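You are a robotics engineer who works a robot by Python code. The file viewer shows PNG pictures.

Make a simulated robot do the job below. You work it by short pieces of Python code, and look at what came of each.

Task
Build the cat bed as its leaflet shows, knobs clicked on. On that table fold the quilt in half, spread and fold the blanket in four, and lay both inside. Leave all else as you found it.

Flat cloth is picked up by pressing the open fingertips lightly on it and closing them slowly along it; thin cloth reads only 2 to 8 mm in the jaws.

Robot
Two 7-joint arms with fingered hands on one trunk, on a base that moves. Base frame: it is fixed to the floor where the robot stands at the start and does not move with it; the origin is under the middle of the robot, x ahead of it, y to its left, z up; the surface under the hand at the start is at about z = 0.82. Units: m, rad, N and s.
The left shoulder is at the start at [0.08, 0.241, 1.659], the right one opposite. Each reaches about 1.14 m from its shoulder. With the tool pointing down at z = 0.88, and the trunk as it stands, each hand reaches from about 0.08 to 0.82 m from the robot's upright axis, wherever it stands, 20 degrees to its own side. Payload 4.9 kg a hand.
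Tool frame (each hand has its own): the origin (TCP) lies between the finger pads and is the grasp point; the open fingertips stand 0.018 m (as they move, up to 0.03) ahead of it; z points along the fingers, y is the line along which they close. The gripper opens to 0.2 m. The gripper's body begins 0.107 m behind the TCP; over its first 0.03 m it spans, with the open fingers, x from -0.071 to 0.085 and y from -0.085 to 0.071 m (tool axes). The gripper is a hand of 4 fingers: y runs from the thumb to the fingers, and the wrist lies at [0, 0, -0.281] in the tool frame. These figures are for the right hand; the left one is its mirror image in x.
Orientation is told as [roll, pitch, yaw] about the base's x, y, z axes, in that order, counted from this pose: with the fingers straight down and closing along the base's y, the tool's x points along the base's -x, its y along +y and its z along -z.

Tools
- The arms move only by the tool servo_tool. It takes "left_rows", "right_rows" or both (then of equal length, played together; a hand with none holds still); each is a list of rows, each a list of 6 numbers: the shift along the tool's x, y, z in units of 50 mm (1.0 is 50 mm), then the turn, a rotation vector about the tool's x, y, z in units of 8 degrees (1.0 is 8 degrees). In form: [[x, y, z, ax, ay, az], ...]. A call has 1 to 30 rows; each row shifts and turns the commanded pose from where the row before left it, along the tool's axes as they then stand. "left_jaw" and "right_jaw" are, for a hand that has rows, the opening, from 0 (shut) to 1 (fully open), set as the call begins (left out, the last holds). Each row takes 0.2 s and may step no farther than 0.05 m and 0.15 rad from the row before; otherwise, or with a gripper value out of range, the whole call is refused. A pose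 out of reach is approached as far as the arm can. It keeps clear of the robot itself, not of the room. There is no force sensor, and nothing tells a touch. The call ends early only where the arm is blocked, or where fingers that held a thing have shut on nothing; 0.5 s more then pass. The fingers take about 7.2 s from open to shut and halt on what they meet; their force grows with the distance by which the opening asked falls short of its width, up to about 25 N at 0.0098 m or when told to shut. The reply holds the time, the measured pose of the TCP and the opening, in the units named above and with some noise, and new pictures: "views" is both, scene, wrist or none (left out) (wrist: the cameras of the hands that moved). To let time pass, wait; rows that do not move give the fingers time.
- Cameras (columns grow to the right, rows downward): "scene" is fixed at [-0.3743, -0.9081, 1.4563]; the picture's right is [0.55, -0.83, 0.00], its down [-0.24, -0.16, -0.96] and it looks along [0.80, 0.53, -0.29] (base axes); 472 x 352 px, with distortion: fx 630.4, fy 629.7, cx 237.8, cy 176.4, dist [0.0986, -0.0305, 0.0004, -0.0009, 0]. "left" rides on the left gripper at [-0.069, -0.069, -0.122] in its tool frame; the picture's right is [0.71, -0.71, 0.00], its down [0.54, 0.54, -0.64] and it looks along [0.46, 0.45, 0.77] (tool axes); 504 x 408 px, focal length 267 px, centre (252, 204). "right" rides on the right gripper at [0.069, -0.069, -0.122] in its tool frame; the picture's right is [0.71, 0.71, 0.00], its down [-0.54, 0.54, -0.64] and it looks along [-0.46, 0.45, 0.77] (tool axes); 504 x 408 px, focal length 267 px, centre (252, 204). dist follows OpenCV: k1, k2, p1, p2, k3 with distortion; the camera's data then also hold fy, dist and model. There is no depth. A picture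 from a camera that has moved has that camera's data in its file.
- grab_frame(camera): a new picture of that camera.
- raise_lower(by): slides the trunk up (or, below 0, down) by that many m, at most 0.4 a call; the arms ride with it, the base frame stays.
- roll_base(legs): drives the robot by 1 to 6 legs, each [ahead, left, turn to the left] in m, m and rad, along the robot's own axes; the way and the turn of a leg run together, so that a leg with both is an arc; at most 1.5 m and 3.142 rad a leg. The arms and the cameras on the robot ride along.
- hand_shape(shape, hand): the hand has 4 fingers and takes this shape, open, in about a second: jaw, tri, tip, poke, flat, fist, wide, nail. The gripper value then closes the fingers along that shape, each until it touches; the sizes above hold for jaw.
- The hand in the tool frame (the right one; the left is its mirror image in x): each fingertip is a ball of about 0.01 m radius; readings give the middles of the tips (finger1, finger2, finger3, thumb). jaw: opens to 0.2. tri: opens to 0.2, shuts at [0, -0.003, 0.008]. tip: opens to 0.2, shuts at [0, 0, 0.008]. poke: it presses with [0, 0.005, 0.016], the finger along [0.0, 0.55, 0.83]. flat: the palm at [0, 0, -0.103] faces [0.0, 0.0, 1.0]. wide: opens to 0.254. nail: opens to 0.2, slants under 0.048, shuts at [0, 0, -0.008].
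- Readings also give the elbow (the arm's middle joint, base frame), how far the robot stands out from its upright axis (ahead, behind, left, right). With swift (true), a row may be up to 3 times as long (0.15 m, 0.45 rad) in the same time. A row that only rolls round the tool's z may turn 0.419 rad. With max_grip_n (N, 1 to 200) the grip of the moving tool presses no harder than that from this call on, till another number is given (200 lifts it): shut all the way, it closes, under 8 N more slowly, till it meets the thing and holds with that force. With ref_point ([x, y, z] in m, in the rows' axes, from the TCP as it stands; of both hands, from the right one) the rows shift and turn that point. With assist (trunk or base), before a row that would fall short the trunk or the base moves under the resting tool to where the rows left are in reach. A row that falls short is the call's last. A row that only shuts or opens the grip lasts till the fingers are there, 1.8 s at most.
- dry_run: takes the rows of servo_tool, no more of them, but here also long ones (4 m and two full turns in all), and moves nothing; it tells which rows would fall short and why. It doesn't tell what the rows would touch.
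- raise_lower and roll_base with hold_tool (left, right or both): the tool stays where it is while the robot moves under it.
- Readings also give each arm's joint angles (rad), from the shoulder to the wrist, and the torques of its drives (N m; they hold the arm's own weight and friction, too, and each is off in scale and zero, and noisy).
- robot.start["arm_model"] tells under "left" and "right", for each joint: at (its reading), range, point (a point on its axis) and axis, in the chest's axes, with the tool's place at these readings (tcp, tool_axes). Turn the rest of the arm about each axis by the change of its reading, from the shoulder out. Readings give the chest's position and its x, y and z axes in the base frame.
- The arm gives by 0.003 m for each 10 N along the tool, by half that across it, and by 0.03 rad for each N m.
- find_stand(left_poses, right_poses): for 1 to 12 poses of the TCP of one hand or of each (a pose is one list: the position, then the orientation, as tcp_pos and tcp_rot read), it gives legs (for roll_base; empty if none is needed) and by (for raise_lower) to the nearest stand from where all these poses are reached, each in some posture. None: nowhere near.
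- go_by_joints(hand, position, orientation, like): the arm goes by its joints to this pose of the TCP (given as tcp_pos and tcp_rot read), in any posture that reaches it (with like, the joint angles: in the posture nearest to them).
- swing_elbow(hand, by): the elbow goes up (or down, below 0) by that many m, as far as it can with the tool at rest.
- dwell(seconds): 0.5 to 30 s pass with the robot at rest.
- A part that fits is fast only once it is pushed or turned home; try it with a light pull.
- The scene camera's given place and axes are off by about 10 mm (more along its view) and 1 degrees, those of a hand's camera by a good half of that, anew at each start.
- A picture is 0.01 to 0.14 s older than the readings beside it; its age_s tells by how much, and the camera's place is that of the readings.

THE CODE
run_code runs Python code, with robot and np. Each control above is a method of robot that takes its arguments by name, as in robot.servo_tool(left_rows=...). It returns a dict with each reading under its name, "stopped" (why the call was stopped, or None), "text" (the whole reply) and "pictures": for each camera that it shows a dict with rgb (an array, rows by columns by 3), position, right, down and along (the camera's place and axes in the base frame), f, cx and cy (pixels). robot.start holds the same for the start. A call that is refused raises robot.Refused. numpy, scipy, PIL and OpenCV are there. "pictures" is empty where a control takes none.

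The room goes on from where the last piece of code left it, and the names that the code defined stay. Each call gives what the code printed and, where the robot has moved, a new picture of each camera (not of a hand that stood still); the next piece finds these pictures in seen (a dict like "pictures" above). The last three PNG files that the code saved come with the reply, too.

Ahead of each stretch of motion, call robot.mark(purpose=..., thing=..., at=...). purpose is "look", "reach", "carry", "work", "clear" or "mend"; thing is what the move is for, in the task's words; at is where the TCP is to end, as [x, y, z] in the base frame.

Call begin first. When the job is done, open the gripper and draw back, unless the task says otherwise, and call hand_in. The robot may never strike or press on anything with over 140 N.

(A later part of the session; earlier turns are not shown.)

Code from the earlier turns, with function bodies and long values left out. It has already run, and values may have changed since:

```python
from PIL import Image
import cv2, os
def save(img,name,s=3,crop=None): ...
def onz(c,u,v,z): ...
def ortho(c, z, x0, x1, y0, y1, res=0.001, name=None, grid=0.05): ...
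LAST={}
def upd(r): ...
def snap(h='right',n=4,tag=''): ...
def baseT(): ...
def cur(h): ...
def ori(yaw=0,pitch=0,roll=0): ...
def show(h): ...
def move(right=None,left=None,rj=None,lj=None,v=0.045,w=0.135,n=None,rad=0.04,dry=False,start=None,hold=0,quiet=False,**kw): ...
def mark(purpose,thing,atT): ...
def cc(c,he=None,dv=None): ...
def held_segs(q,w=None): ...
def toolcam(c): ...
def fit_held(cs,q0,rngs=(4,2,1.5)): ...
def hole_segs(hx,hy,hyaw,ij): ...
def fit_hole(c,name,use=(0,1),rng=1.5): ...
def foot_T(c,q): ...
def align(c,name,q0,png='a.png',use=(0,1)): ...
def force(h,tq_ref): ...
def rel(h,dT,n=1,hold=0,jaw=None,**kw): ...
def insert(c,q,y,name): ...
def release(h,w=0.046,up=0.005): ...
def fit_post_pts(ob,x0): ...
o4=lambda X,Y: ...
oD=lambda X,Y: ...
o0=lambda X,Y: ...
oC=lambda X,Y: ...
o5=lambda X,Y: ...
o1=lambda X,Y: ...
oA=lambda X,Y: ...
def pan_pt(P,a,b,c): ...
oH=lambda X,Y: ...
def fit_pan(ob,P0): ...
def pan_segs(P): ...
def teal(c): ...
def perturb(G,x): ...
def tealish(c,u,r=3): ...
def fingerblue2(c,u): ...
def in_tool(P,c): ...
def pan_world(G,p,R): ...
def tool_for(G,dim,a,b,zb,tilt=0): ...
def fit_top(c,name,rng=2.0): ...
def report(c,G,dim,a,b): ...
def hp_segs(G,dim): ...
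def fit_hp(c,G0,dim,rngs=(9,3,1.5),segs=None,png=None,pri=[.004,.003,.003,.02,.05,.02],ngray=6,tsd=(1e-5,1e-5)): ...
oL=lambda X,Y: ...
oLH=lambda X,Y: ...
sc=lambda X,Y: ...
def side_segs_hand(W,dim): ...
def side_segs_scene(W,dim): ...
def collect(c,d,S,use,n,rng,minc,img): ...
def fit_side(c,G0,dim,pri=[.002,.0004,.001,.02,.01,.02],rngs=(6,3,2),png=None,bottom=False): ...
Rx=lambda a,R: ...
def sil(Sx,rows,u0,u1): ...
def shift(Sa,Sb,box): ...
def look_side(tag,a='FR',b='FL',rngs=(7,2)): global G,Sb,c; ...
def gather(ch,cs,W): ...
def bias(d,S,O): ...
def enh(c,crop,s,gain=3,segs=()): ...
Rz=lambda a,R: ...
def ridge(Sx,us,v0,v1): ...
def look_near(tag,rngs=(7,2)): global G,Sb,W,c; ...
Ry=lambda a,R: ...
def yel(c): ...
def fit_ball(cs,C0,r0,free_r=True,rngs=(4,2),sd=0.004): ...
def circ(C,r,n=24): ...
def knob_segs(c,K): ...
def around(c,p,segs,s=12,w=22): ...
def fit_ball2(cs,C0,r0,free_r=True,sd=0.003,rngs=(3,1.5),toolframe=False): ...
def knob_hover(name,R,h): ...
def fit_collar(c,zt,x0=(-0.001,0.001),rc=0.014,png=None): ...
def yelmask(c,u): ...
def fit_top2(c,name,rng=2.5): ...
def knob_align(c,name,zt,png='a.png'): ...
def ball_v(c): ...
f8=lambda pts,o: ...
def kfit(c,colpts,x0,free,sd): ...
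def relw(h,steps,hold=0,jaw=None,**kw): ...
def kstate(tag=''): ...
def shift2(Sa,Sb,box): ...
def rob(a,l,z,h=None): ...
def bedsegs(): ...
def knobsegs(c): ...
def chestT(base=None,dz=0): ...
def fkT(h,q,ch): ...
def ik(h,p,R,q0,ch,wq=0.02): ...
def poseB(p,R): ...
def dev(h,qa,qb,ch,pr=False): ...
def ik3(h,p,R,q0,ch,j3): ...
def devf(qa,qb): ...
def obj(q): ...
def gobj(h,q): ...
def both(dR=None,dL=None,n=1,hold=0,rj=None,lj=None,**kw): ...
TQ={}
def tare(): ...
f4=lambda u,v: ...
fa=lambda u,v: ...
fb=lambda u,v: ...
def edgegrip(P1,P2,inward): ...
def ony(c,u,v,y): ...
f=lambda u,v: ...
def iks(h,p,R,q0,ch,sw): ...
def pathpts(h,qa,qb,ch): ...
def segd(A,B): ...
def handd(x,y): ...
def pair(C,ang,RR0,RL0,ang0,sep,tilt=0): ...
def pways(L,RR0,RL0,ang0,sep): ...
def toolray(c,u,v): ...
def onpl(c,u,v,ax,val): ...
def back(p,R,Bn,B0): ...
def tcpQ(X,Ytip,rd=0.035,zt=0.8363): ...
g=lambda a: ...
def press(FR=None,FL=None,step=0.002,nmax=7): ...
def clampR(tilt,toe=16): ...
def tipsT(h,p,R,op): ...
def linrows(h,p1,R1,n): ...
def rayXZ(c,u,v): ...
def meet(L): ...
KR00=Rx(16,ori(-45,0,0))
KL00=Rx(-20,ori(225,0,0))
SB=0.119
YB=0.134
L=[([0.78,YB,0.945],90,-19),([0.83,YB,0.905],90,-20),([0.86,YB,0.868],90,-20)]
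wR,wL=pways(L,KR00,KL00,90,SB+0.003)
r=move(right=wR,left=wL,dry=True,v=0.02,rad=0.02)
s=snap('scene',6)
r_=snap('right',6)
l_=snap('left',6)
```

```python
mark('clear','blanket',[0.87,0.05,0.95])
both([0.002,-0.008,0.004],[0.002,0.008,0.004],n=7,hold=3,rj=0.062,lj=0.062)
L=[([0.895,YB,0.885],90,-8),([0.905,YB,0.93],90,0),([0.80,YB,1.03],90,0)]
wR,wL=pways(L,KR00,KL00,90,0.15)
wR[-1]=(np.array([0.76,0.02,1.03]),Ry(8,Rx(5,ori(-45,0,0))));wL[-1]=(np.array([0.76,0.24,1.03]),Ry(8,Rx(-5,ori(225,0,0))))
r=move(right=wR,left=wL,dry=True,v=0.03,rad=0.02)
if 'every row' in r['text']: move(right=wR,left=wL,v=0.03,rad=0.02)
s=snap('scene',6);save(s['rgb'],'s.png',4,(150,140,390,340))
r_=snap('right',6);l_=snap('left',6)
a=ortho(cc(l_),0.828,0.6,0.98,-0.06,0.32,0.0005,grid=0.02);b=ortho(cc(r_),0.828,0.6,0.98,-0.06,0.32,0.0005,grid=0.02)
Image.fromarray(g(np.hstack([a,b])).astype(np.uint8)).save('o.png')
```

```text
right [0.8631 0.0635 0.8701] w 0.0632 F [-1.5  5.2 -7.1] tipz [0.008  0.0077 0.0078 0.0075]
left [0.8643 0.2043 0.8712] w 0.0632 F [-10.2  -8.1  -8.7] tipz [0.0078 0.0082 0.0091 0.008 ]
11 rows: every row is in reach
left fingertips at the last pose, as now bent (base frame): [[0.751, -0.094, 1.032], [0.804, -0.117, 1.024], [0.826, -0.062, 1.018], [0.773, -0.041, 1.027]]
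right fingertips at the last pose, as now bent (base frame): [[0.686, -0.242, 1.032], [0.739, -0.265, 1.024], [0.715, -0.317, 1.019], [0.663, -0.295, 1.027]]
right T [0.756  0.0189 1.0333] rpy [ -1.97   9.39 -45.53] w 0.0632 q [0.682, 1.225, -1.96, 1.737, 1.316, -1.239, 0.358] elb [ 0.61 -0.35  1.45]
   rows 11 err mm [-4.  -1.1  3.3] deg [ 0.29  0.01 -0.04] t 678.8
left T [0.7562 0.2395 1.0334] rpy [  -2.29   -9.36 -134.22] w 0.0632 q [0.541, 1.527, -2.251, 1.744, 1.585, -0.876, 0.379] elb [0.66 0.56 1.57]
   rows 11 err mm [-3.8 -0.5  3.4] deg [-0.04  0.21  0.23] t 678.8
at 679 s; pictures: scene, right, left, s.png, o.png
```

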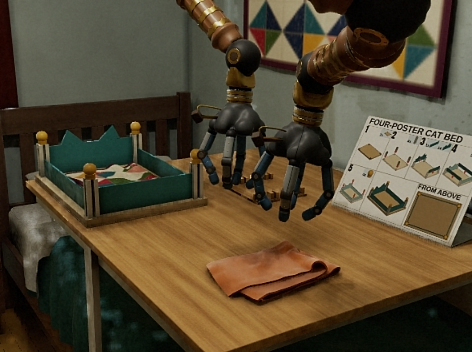

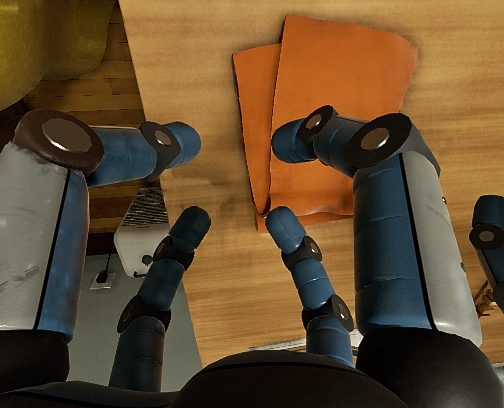

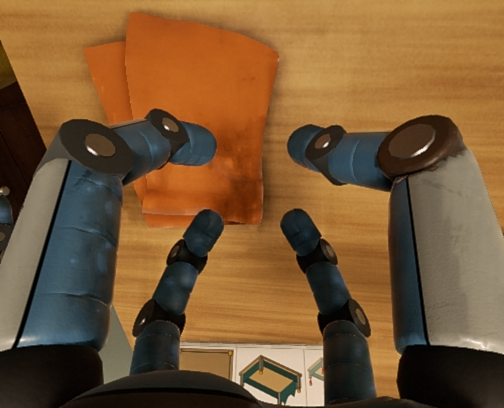

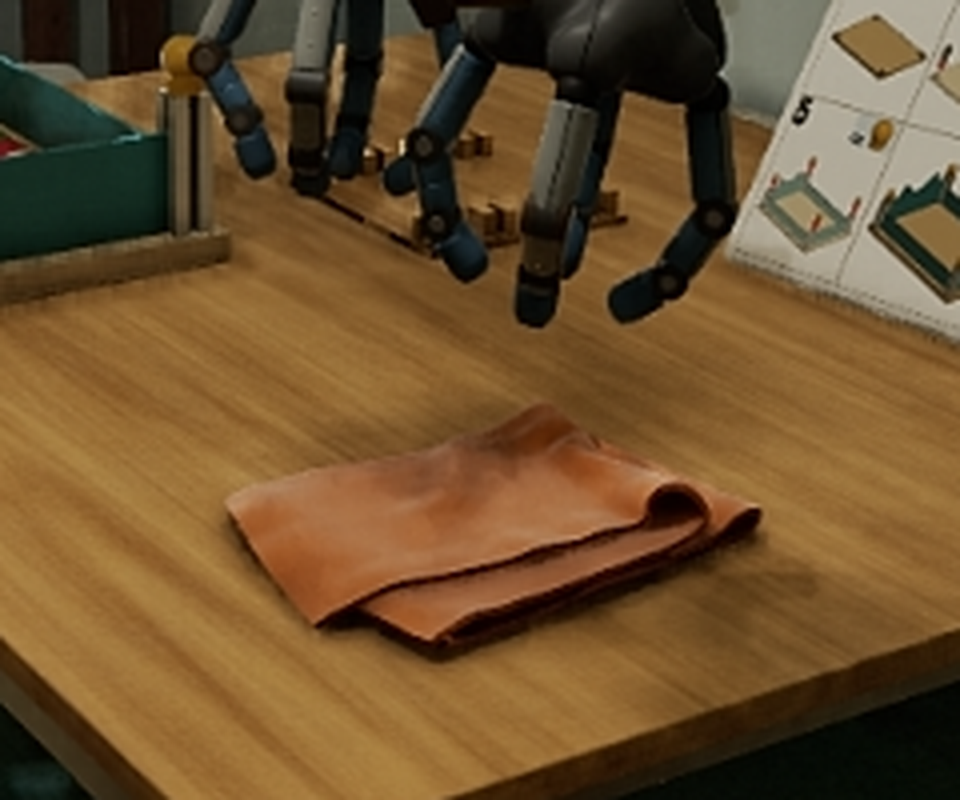

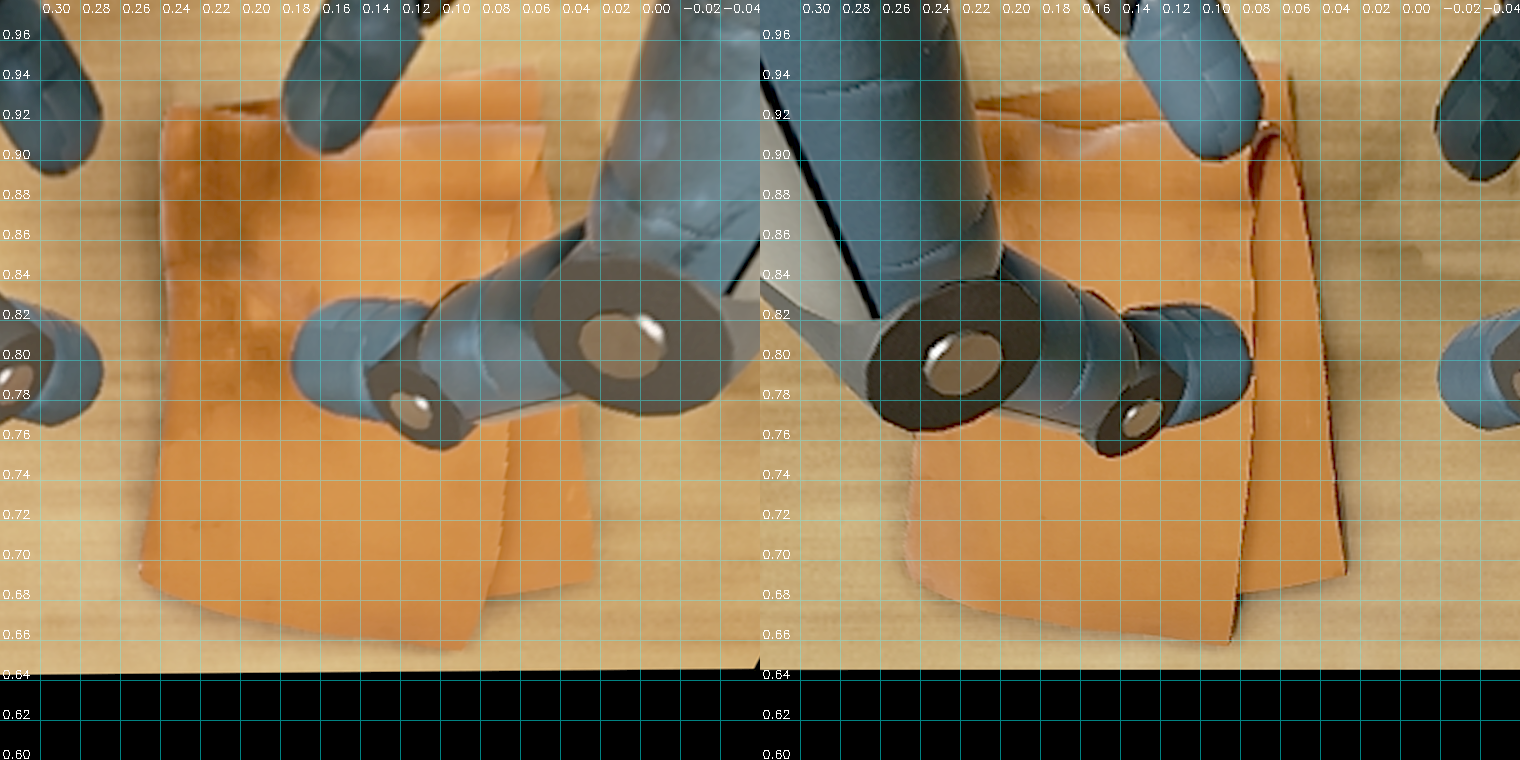

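```python
RD=Rx(-3,Ry(3,ori(-45,0,0)));T2=tipsT('right',np.zeros(3),RD,0.063);print(T2.round(4));k2=np.argmax(T2[:,0]+T2[:,1])
tp=np.array([0.6675,0.102,0.8332])-T2[k2]
wR=[(tp+[0.02,0,0.06],RD),(tp+[0,0,0.012],RD)];wL=[(np.array([0.76,0.26,1.0]),Rx(-12,ori(180,0,0))),(np.array([0.76,0.27,0.97]),Rx(-12,ori(135,0,0)))]
r=move(right=wR,left=wL,dry=True)
if 'every row' in r['text']:
    mark('mend','blanket',tp+[0.007,-0.05,0]);move(right=wR,left=wL)
r_=snap('right',6);R_=cc(r_);tip=tipsT('right',*cur('right'),0.063)[k2];print(tip)
a=ortho(R_,0.826,0.62,0.76,0.0,0.2,0.0002,grid=0.01);Image.fromarray(g(a).astype(np.uint8)).save('o.png')
```

```text
[[-0.0297  0.029  -0.008 ]
 [ 0.0289  0.0288 -0.011 ]
 [ 0.0289 -0.0298 -0.008 ]
 [-0.0297 -0.0296 -0.0049]]
14 rows: every row is in reach
left fingertips at the last pose, as now bent (base frame): [[0.789, -0.016, 0.956], [0.767, -0.068, 0.968], [0.82, -0.092, 0.967], [0.843, -0.039, 0.956]]
right fingertips at the last pose, as now bent (base frame): [[0.599, -0.147, 0.848], [0.652, -0.17, 0.845], [0.629, -0.223, 0.848], [0.576, -0.2, 0.852]]
right T [0.6392 0.0737 0.8563] rpy [ -4.37   0.2  -45.35] w 0.0632 q [0.504, 0.977, -2.192, 1.625, 0.909, -1.159, 0.691] elb [ 0.59 -0.27  1.34]
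   rows 14 err mm [0.6 0.5 0. ] deg [ 0.05  0.23 -0.28] t 682.8
left T [0.76   0.2709 0.9694] rpy [  8.46   8.4  135.45] w 0.0632 q [0.709, 1.377, -2.279, 1.738, 1.29, -0.737, -1.196] elb [0.61 0.62 1.5 ]
   rows 14 err mm [-0.   0.9 -0.6] deg [ 0.1  -0.02 -0.17] t 682.8
[0.66820466 0.1023924  0.8451313 ]
at 683 s; pictures: scene, right, left, o.png
```

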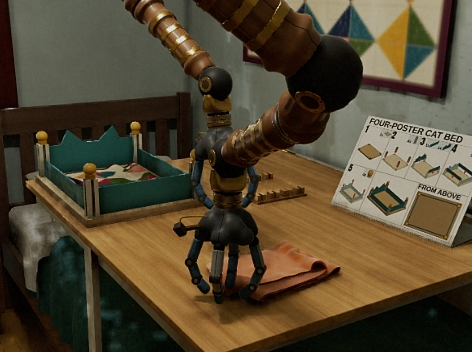

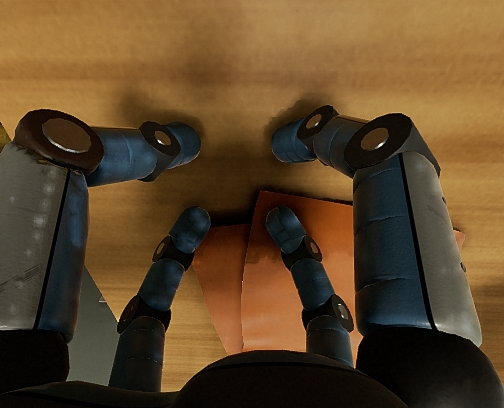

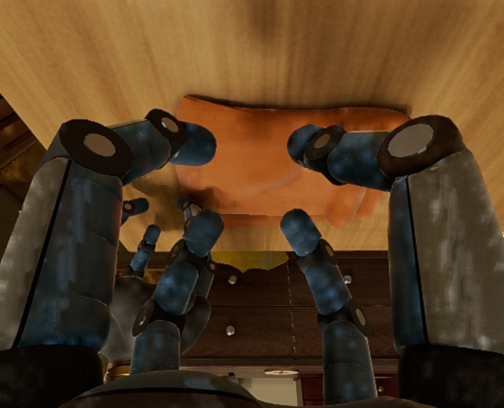

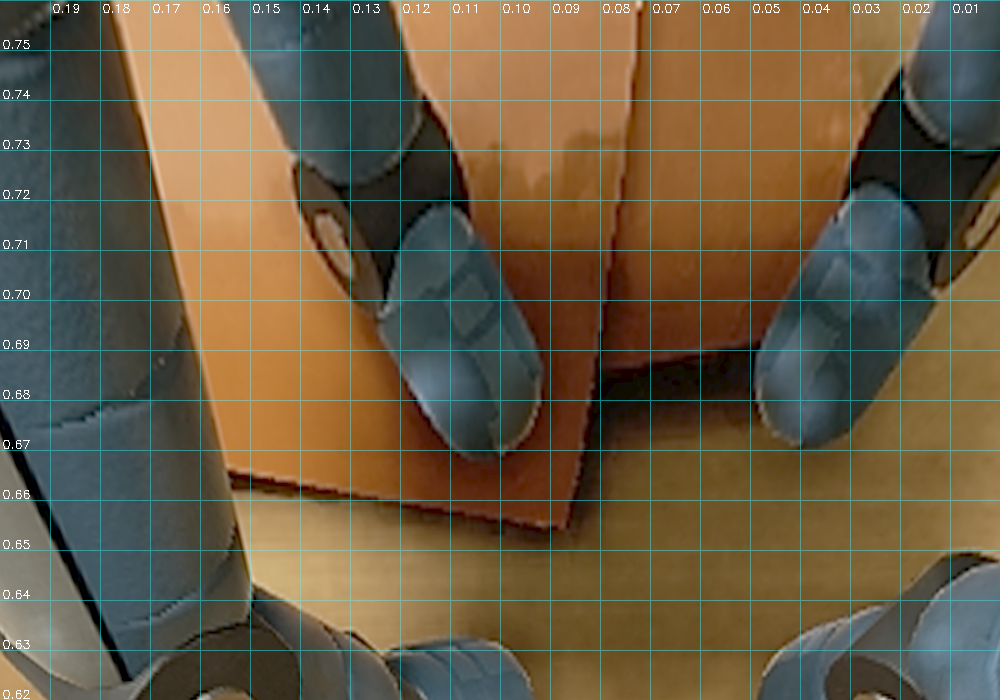

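```python
show('right'); show('left')
```

```text
right T [0.6392 0.0737 0.8563] rpy [ -4.37   0.2  -45.35] w 0.0632 q [0.504, 0.977, -2.192, 1.625, 0.909, -1.159, 0.691] elb [ 0.59 -0.27  1.34]
left T [0.76   0.2709 0.9694] rpy [  8.46   8.4  135.45] w 0.0632 q [0.709, 1.377, -2.279, 1.738, 1.29, -0.737, -1.196] elb [0.61 0.62 1.5 ]
at 683 s; pictures: none, as the robot has not moved
```

```python
cR=snap('right',4); cL=snap('left',4); cS=snap('scene',4)
a=ortho(cc(cR),0.826,0.58,1.0,-0.06,0.32,0.0006,None,0.05)
b=ortho(cc(cL),0.828,0.58,1.0,-0.06,0.32,0.0006,None,0.05)
Image.fromarray(np.hstack([g(a),g(b)])).save('o1.png')
save(np.hstack([g(cR['rgb']),g(cL['rgb'])]),'o2.png',1.5)
save(g(cS['rgb']),'o3.png',2.5)
print(tp,k2)
```

```text
Traceback (most recent call last):
  File "code268", line 4, in <module>
    Image.fromarray(np.hstack([g(a),g(b)])).save('o1.png')
    ~~~~~~~~~~~~~~~^^^^^^^^^^^^^^^^^^^^^^^^
TypeError: Cannot handle this data type: (1, 1, 3), <f8
at 683 s; pictures: none, as the robot has not moved
```

```python
u8=lambda x: np.clip(x,0,255).astype(np.uint8)
Image.fromarray(u8(np.hstack([g(a),g(b)]))).save('o1.png')
save(u8(np.hstack([g(cR['rgb']),g(cL['rgb'])])),'o2.png',1.5)
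save(u8(g(cS['rgb'])),'o3.png',2.5)
print(tp,k2)
```

```text
[0.63861397 0.07319378 0.84424757] 1
at 683 s; pictures: o1.png, o2.png, o3.png
```

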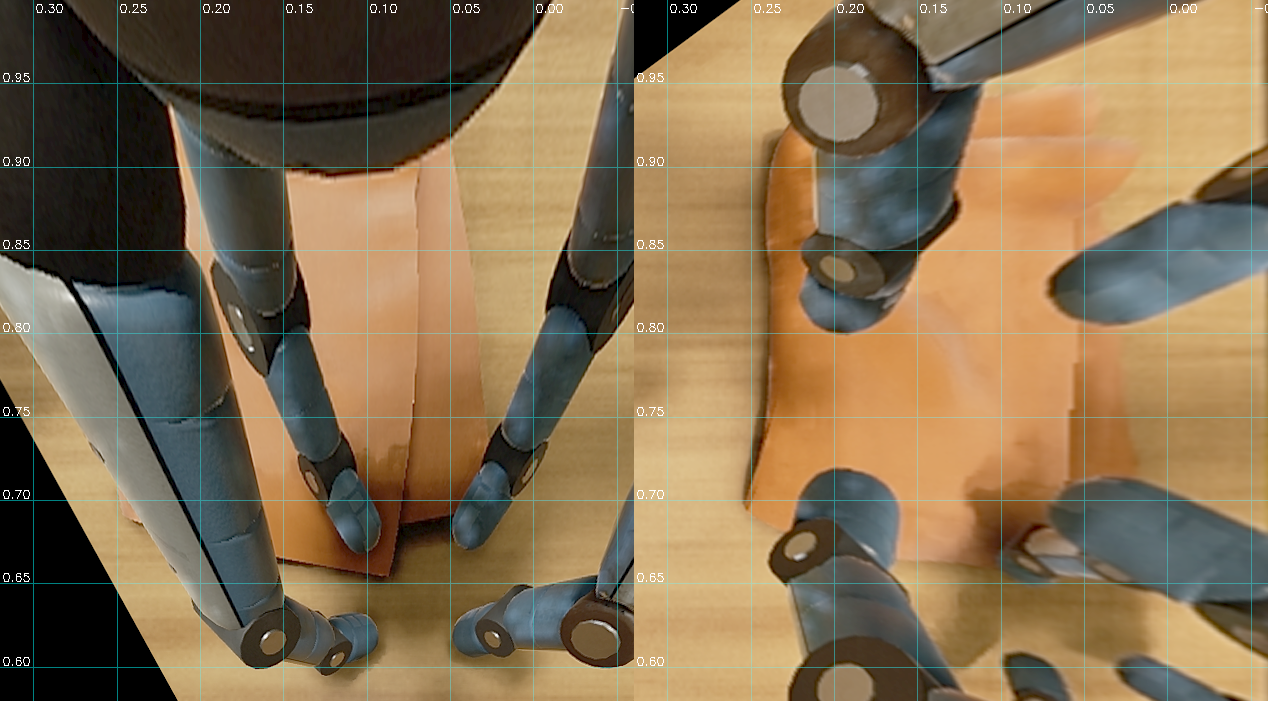

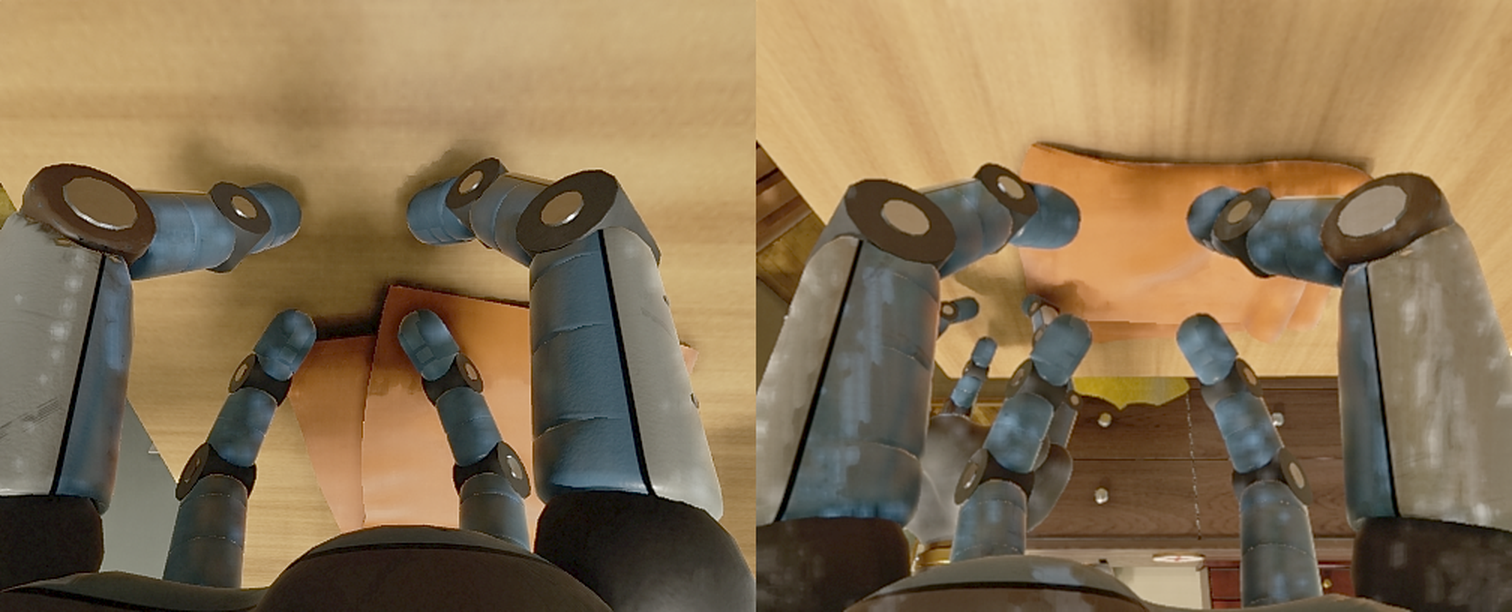

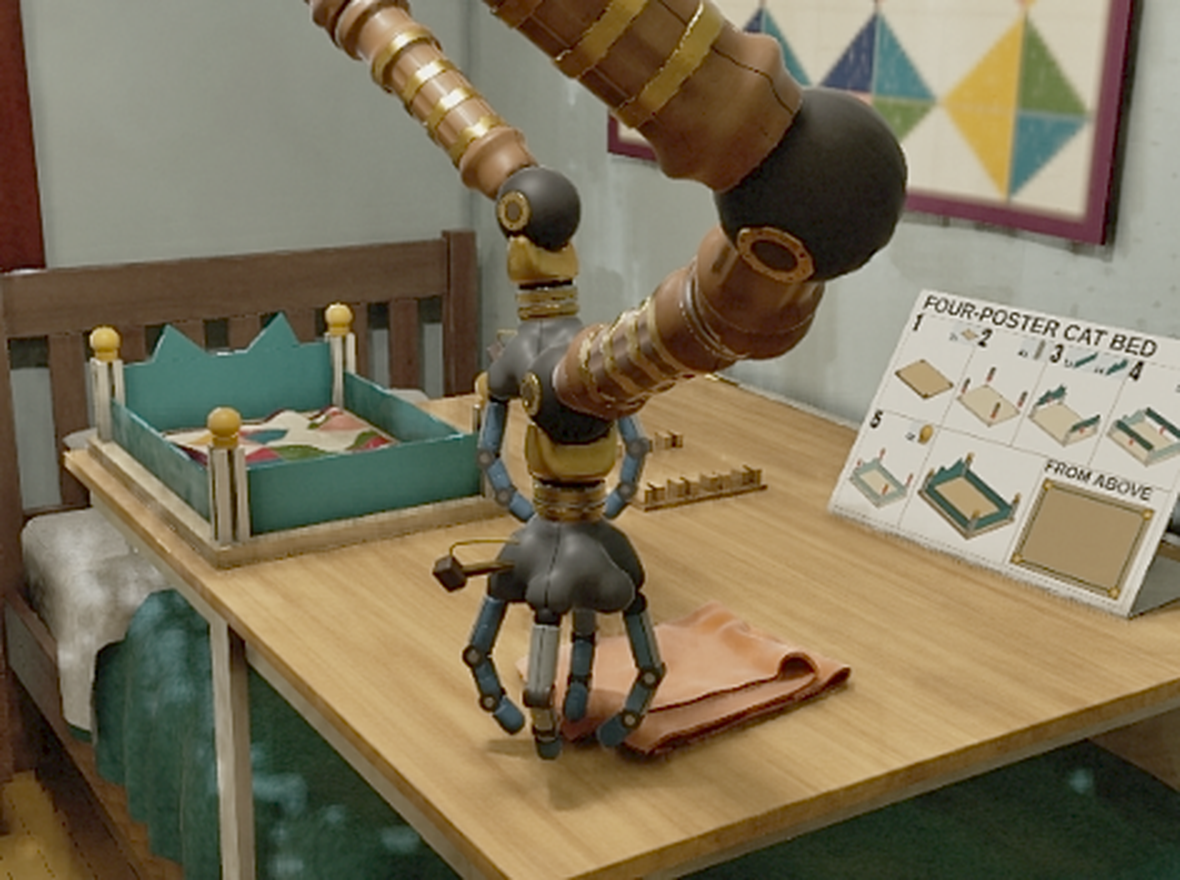

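```python
mark('work','blanket',tp+np.array([0.007,-0.05,0]))
tare()
p0,_=cur('right')
r=both(np.array([tp[0]-p0[0],tp[1]-p0[1],tp[2]+0.002-p0[2]]),None,n=2)
press(4,None,0.0015,7)
cR=snap('right',2)
a=ortho(cc(cR),0.826,0.58,0.9,-0.06,0.28,0.0006,None,0.05)
Image.fromarray(u8(g(a))).save('o1.png')
```

```text
right [0.6386 0.0729 0.8466] w 0.0632 F [-0.2  1.5 -1.4] tipz [0.008  0.0077 0.0078 0.0075]
right [0.6384 0.073  0.8452] w 0.0632 F [0.2 0.  0.4] tipz [0.008  0.0077 0.0078 0.0075]
right [0.6388 0.0731 0.8444] w 0.0632 F [ 2.1  2.1 -1.5] tipz [0.008  0.008  0.0078 0.0075]
right [0.6387 0.0735 0.8439] w 0.0628 F [3.3 2.  1. ] tipz [0.008  0.008  0.0078 0.0075]
right [0.6394 0.0733 0.843 ] w 0.0628 F [3.5 2.8 2.4] tipz [0.008  0.008  0.0078 0.0075]
right [0.6394 0.0737 0.8429] w 0.0628 F [2.6 2.1 5.9] tipz [0.008  0.0071 0.0078 0.0075]
at 686 s; pictures: scene, right, o1.png
```

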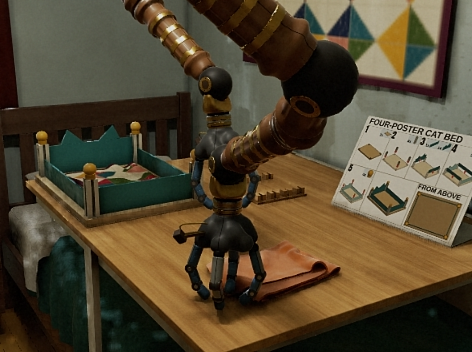

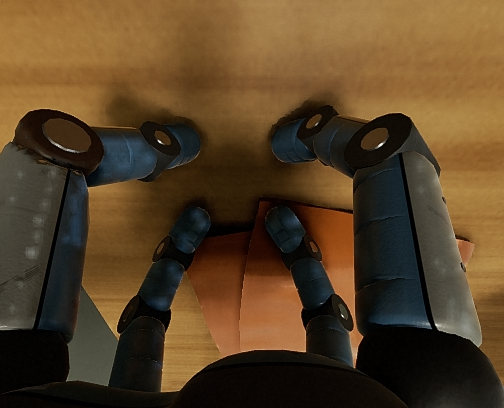

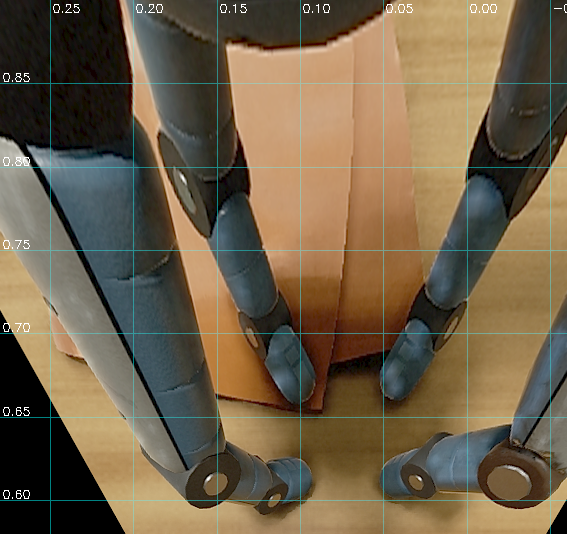

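```python
r=both(np.array([0.003,-0.025,-0.0003]),None,n=5)
cR=snap('right',2);cL=snap('left',2)
a=ortho(cc(cR),0.826,0.58,1.0,-0.06,0.32,0.0006,None,0.05)
b=ortho(cc(cL),0.828,0.58,1.0,-0.06,0.32,0.0006,None,0.05)
Image.fromarray(u8(np.hstack([g(a),g(b)]))).save('o1.png')
```

```text
right [0.6424 0.0502 0.8432] w 0.0628 F [0.3 4.5 9. ] tipz [0.008  0.007  0.0078 0.0075]
at 688 s; pictures: scene, right, o1.png
```

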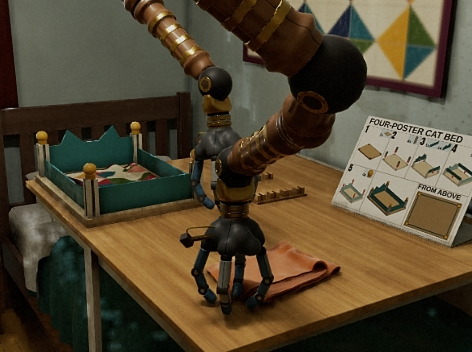

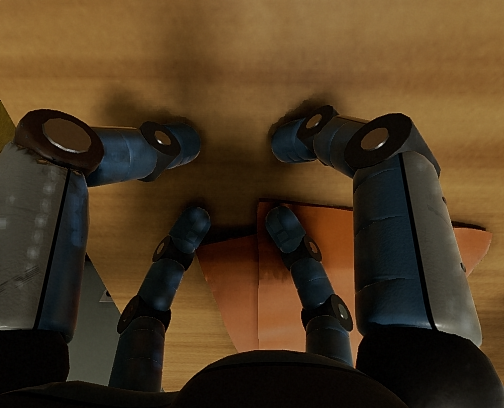

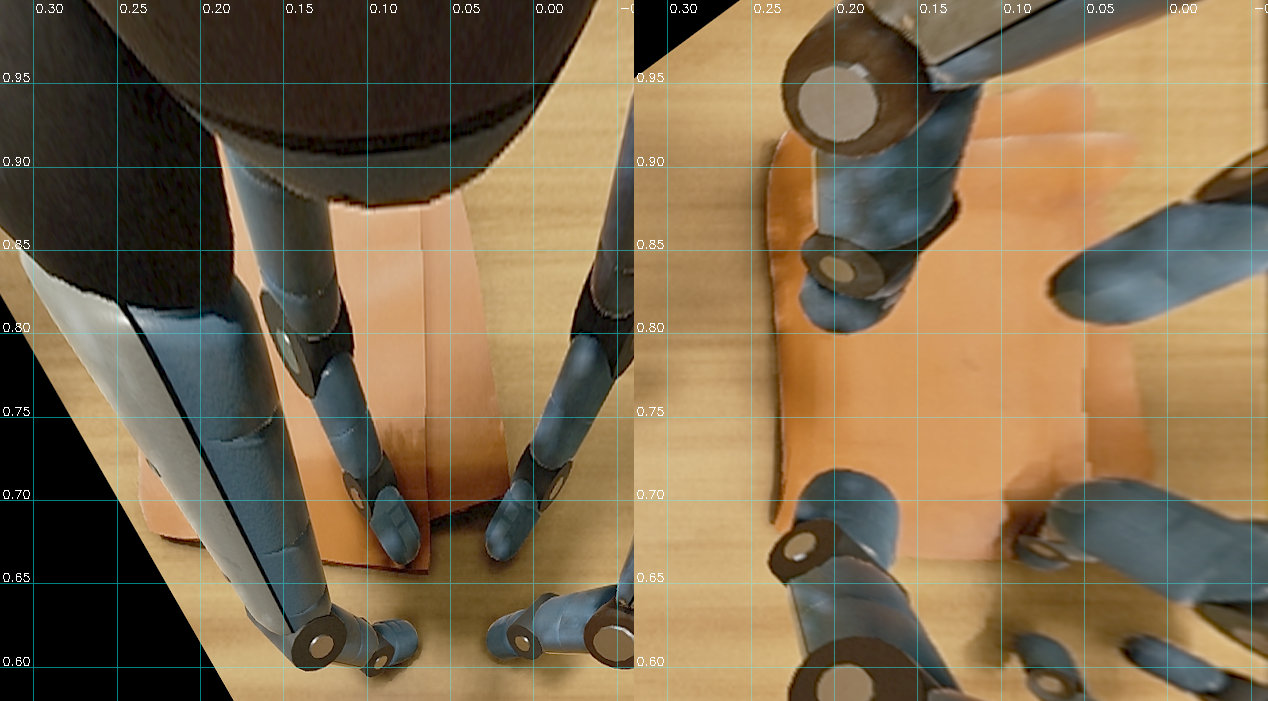

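```python
cR=snap('right',6);cS=snap('scene',6)
save(u8(g(cR['rgb'])),'o1.png',5,crop=(170,180,330,360))
save(u8(g(cS['rgb'])),'o2.png',7,crop=(190,230,350,330))
p,R=cur('right');print(tipsT('right',p,R,0.063).round(4))
print([ (j['range']) for j in robot.start['arm_model']['right']['joints']] if 'joints' in robot.start['arm_model']['right'] else robot.start['arm_model']['right'])
```

```text
[[0.6126 0.0792 0.8354]
 [0.6712 0.0792 0.8327]
 [0.6714 0.0206 0.8351]
 [0.6127 0.0205 0.8377]]
{'at': [0.79308, 0.85434, -1.41895, 1.57586, 0.84369, -1.69471, -0.89117], 'range': [[-1.8675, 1.8675], [-1.15192, 2.16421], [-2.56563, 2.56563], [0.03491, 2.56563], [-2.86234, 2.86234], [-2.00713, 2.00713], [-3.00197, 3.00197]], 'point': [[0.086, -0.2247, 0.1111], [0.0857, -0.2257, 0.0007], [0.1564, -0.2986, -0.0869], [0.3534, -0.4428, -0.2871], [0.4773, -0.3824, -0.2997], [0.6939, -0.2066, -0.2691], [0.6936, -0.2078, -0.3391]], 'axis': [[-0.0034, -0.0092, -1.0], [-0.7125, -0.7017, 0.0089], [0.527, -0.5434, -0.6535], [0.3502, -0.5618, 0.7495], [0.7717, 0.6266, 0.1091], [0.6294, -0.777, 0.0104], [-0.0049, -0.0173, -0.9998]], 'slides': [False, False, False, False, False, False, False], 'tcp': [0.6925, -0.2114, -0.5498], 'tool_axes': [[-1.0, -0.0011, 0.0049], [-0.0012, 0.9998, -0.0173], [-0.0049, -0.0173, -0.9998]]}
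at 688 s; pictures: o1.png, o2.png
```

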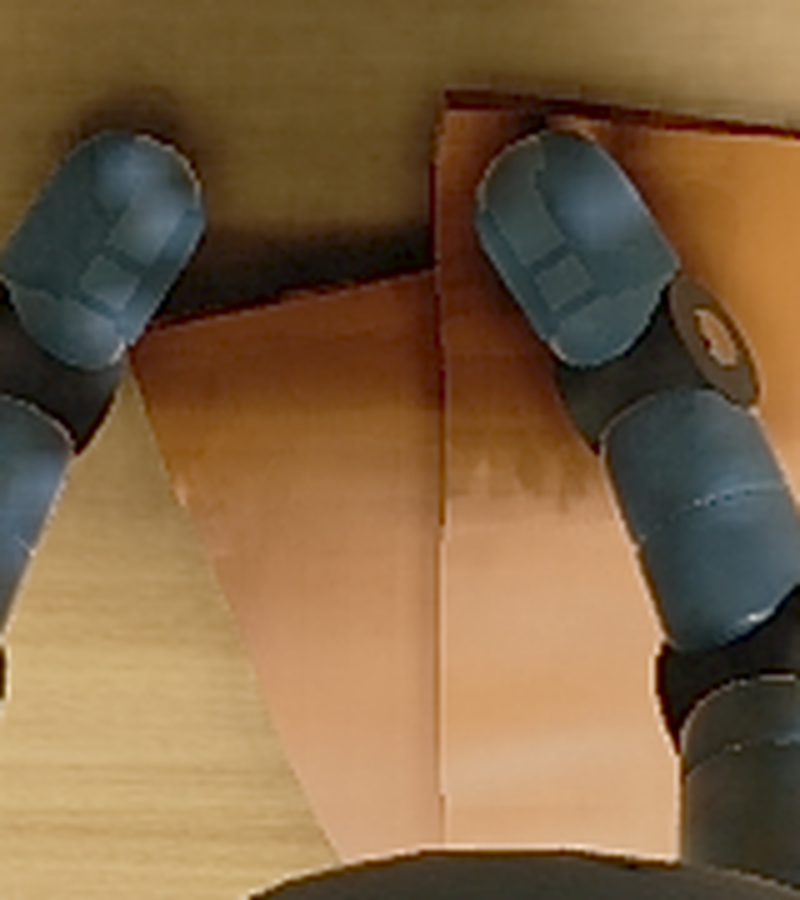

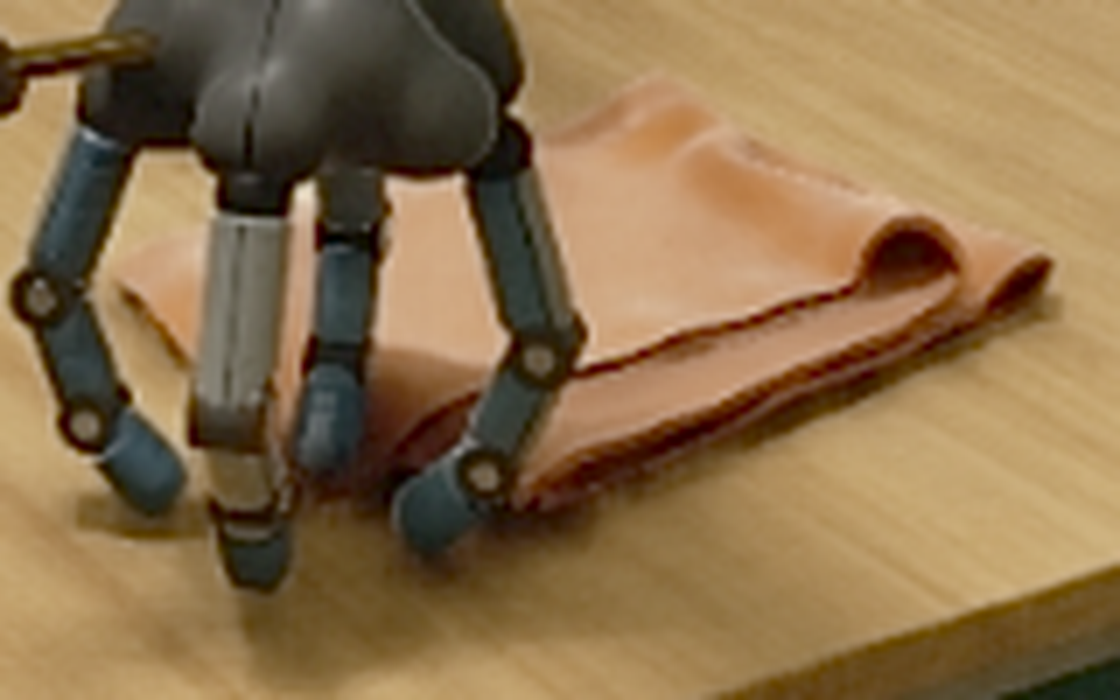

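```python
for z in (0.826,0.832,0.838,0.845):
    print(z,onz(cc(cR),195.6,247,z).round(4),onz(cc(cS),264.3,301.4,z).round(4), onz(cc(cR),257,234,z).round(4), onz(cc(cR),259.2,200,z).round(4))
```

```text
0.826 [0.705  0.0151 0.826 ] [0.7124 0.0277 0.826 ] [0.689  0.0629 0.826 ] [0.6574 0.0638 0.826 ]
0.832 [0.6985 0.0171 0.832 ] [0.706  0.0185 0.832 ] [0.6832 0.0629 0.832 ] [0.6528 0.0637 0.832 ]
0.838 [0.692  0.0191 0.838 ] [0.6996 0.0094 0.838 ] [0.6773 0.0629 0.838 ] [0.6483 0.0637 0.838 ]
0.845 [0.6844 0.0214 0.845 ] [ 0.6921 -0.0013  0.845 ] [0.6705 0.0629 0.845 ] [0.6431 0.0636 0.845 ]
at 688 s; pictures: none, as the robot has not moved
```

```python
def two(f2,f3,lean=3):
    f2=np.array(f2,float);f3=np.array(f3,float);d=np.linalg.norm(f3-f2);u=(f3-f2)/d
    w0=np.cross(u,[0,0,1.]);w0/=np.linalg.norm(w0);up=np.cross(w0,u);w=w0*np.cos(np.radians(lean))+up*np.sin(np.radians(lean))
    z=np.cross(u,w);x=(-u+w)/2**.5;y=(-u-w)/2**.5;R=np.c_[x,y,z];r=d/2**.5
    return f2-R@np.array([0,r,.008]),R,2*(r-0.01)
F2=np.array([0.6645,0.074,0.8330]);F3=np.array([0.718,0.036,0.8402])
pA,RA,oA=two(F2,F3);print(pA,oA,tipsT('right',pA,RA,oA).round(4),np.linalg.det(RA))
p0,R0=cur('right')
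W=[(p0+[0,0,0.02],R0),(pA+[0,0,0.016],RA)]
r=move(right=W,dry=True,rad=0.01)
if 'every row' in r['text']:
    mark('reach','blanket',pA)
    move(right=[W[0]],v=0.012)
    move(right=[W[1]],rj=oA,v=0.02,w=0.12)
cR=snap('right',4)
a=ortho(cc(cR),0.828,0.6,0.85,-0.04,0.2,0.0004,None,0.05)
a=u8(g(a))
for q in (F2,F3): cv2.circle(a,(int((0.2-q[1])/0.0004),int((0.85-q[0])/0.0004)),5,(255,0,0),2)
Image.fromarray(a).save('o1.png')
```

```text
[0.67154065 0.02908136 0.84625857] 0.07336048414613111 [[ 0.626   0.0205  0.8364]
 [ 0.6645  0.074   0.833 ]
 [ 0.718   0.036   0.8402]
 [ 0.6795 -0.0175  0.8436]] 0.9999999999999996
10 rows: every row is in reach
right fingertips at the last pose, as now bent (base frame): [[0.586, -0.231, 0.849], [0.635, -0.203, 0.845], [0.665, -0.251, 0.852], [0.616, -0.281, 0.856]]
right T [0.6417 0.0473 0.8592] rpy [ -4.38  -0.01 -45.1 ] w 0.0628 q [0.559, 1.004, -2.224, 1.655, 0.908, -1.147, 0.672] elb [ 0.59 -0.29  1.35]
   rows 2 err mm [-0.6 -2.9 -4. ] deg [-0.81  0.5  -0.15] t 688.6
right T [0.6712 0.0299 0.8617] rpy [-6.55 -2.26  9.49] w 0.0733 q [0.426, 1.15, -2.349, 1.667, 0.881, -1.04, -0.068] elb [ 0.63 -0.26  1.4 ]
   rows 10 err mm [-0.3  0.8 -0.5] deg [-0.01  0.05 -0.09] t 691.0
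at 691 s; pictures: scene, right, o1.png
```

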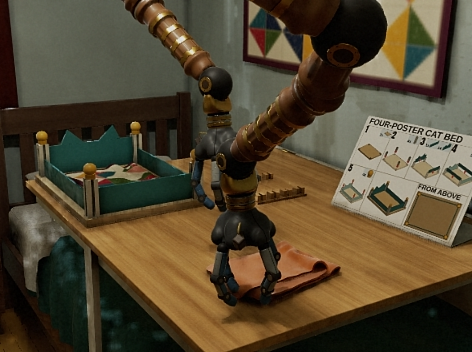

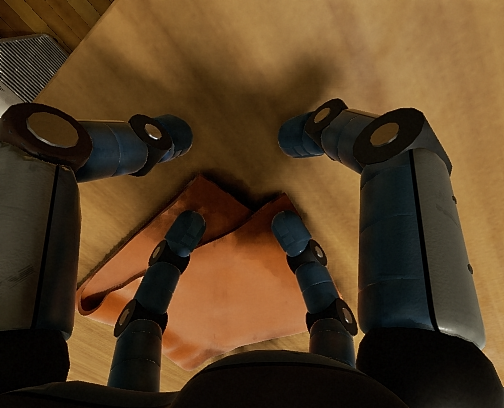

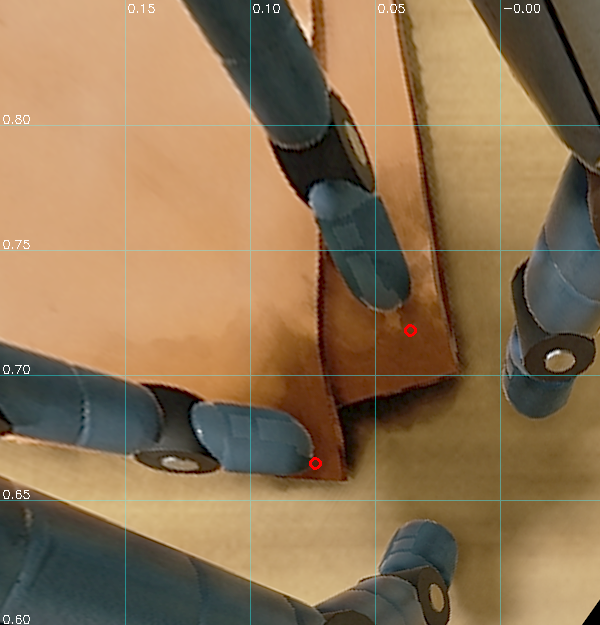

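```python
mark('work','blanket',pA)
tare()
p0,_=cur('right')
r=both(pA+[0,0,0.001]-p0,None,n=3)
press(7,None,0.0015,7)
p,R=cur('right');print((p+np.array(LAST['right_fingertips'])@R.T).round(4))
```

```text
right [0.6721 0.0292 0.8482] w 0.0733 F [ 1.1 -0.9  1.2] tipz [0.0085 0.0079 0.0077 0.0081]
right [0.6719 0.0295 0.8472] w 0.0737 F [ 0.5 -1.3  2.9] tipz [0.0085 0.0079 0.0077 0.0081]
right [0.672  0.0296 0.8459] w 0.0741 F [ 0.4 -1.3  4. ] tipz [0.0085 0.0079 0.0077 0.0081]
right [0.672  0.0298 0.8456] w 0.0733 F [-1.2 -2.1 12.7] tipz [0.0085 0.0079 0.0077 0.0081]
[[ 0.6265  0.0216  0.8352]
 [ 0.665   0.0737  0.8329]
 [ 0.7186  0.0364  0.84  ]
 [ 0.6798 -0.0161  0.8425]]
at 694 s; pictures: scene, right
```

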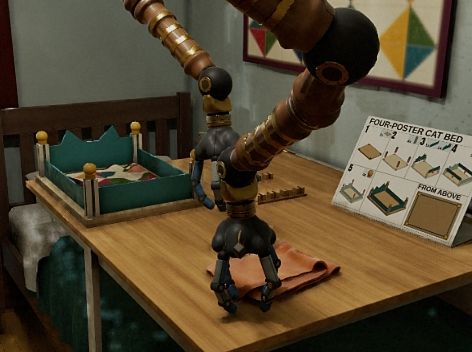

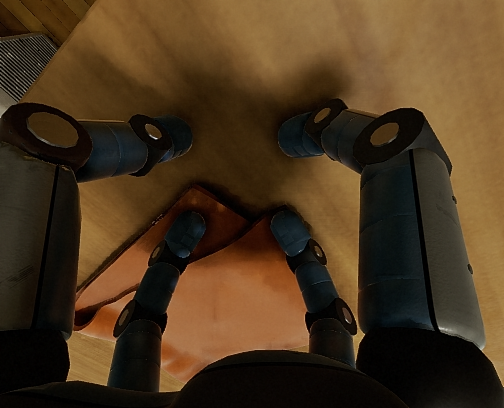

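```python
def tipsnow(h):
    p,R=cur(h);return p+np.array(LAST[h+'_fingertips'])@R.T
tn=tipsnow('right');F2n,F3n=tn[1].copy(),tn[2].copy()
print(np.array(LAST['right_fingertips']))
pS,RS,oS=two(F2n,F3n);p0,R0=cur('right')
F2b=F2n+np.array([0.011,-0.017,0.0])
pB,RB,oB=two(F2b,F3n);print(oS,oB,pB-pS)
rows=linrows('right',p0+(pB-pS),RB@RS.T@R0,5)
mark('work','blanket',pB)
r=upd(robot.servo_tool(right_rows=rows+[[0.]*6],right_jaw=float(oB/0.2)))
show('right');print(force('right',TQ['right']),tipsnow('right').round(4),np.array(LAST['right_fingertips']),r['stopped'])
cR=snap('right',4)
a=ortho(cc(cR),0.828,0.6,0.85,-0.04,0.2,0.0004,None,0.05)
Image.fromarray(u8(g(a))).save('o1.png')
```

```text
[[ 0.0467  0.0002  0.0085]
 [ 0.0003  0.0456  0.0079]
 [-0.0467 -0.0002  0.0077]
 [-0.0001 -0.046   0.0081]]
0.0728081892938334 0.04738959183244028 [ 0.01354475 -0.00306237 -0.00051642]
right T [0.685  0.0259 0.8445] rpy [-8.13 -3.93 18.86] w 0.0476 q [0.447, 1.096, -2.337, 1.621, 0.792, -1.056, -0.237] elb [ 0.62 -0.26  1.38]
[-1.6 -2.9  8.2] [[ 0.6551  0.0141  0.8342]
 [ 0.6754  0.0556  0.8332]
 [ 0.7171  0.0355  0.839 ]
 [ 0.6959 -0.0062  0.8413]] [[ 0.0327 -0.0003  0.0082]
 [ 0.0003  0.0326  0.0068]
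 [-0.033  -0.0001  0.0079]
 [ 0.0003 -0.0331  0.008 ]] None
at 695 s; pictures: scene, right, o1.png
```

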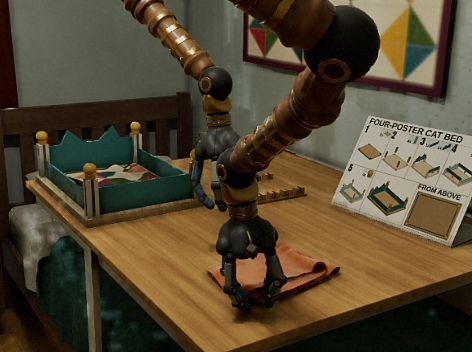

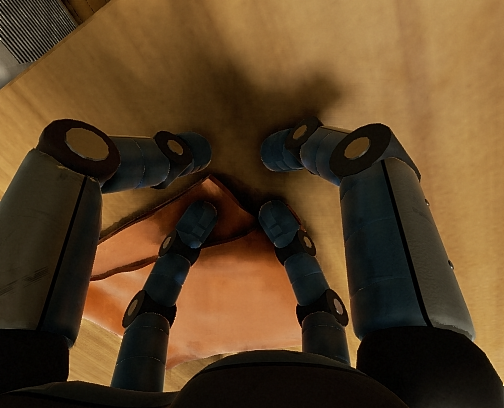

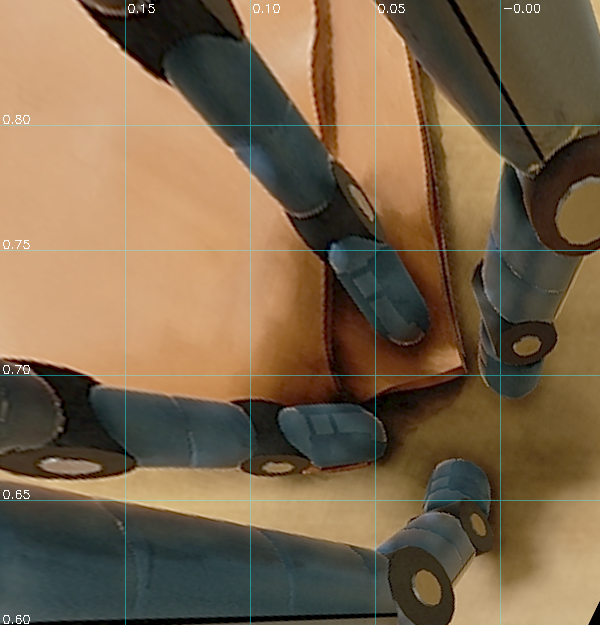

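```python
cS=snap('scene',6);cL=snap('left',4)
save(u8(g(cR['rgb'])),'o1.png',5,crop=(80,150,330,380))
save(u8(g(cS['rgb'])),'o2.png',7,crop=(190,230,350,330))
b=ortho(cc(cL),0.828,0.58,1.0,-0.06,0.32,0.0006,None,0.05)
Image.fromarray(u8(g(b))).save('o3.png')
```

```text
at 695 s; pictures: o1.png, o2.png, o3.png
```

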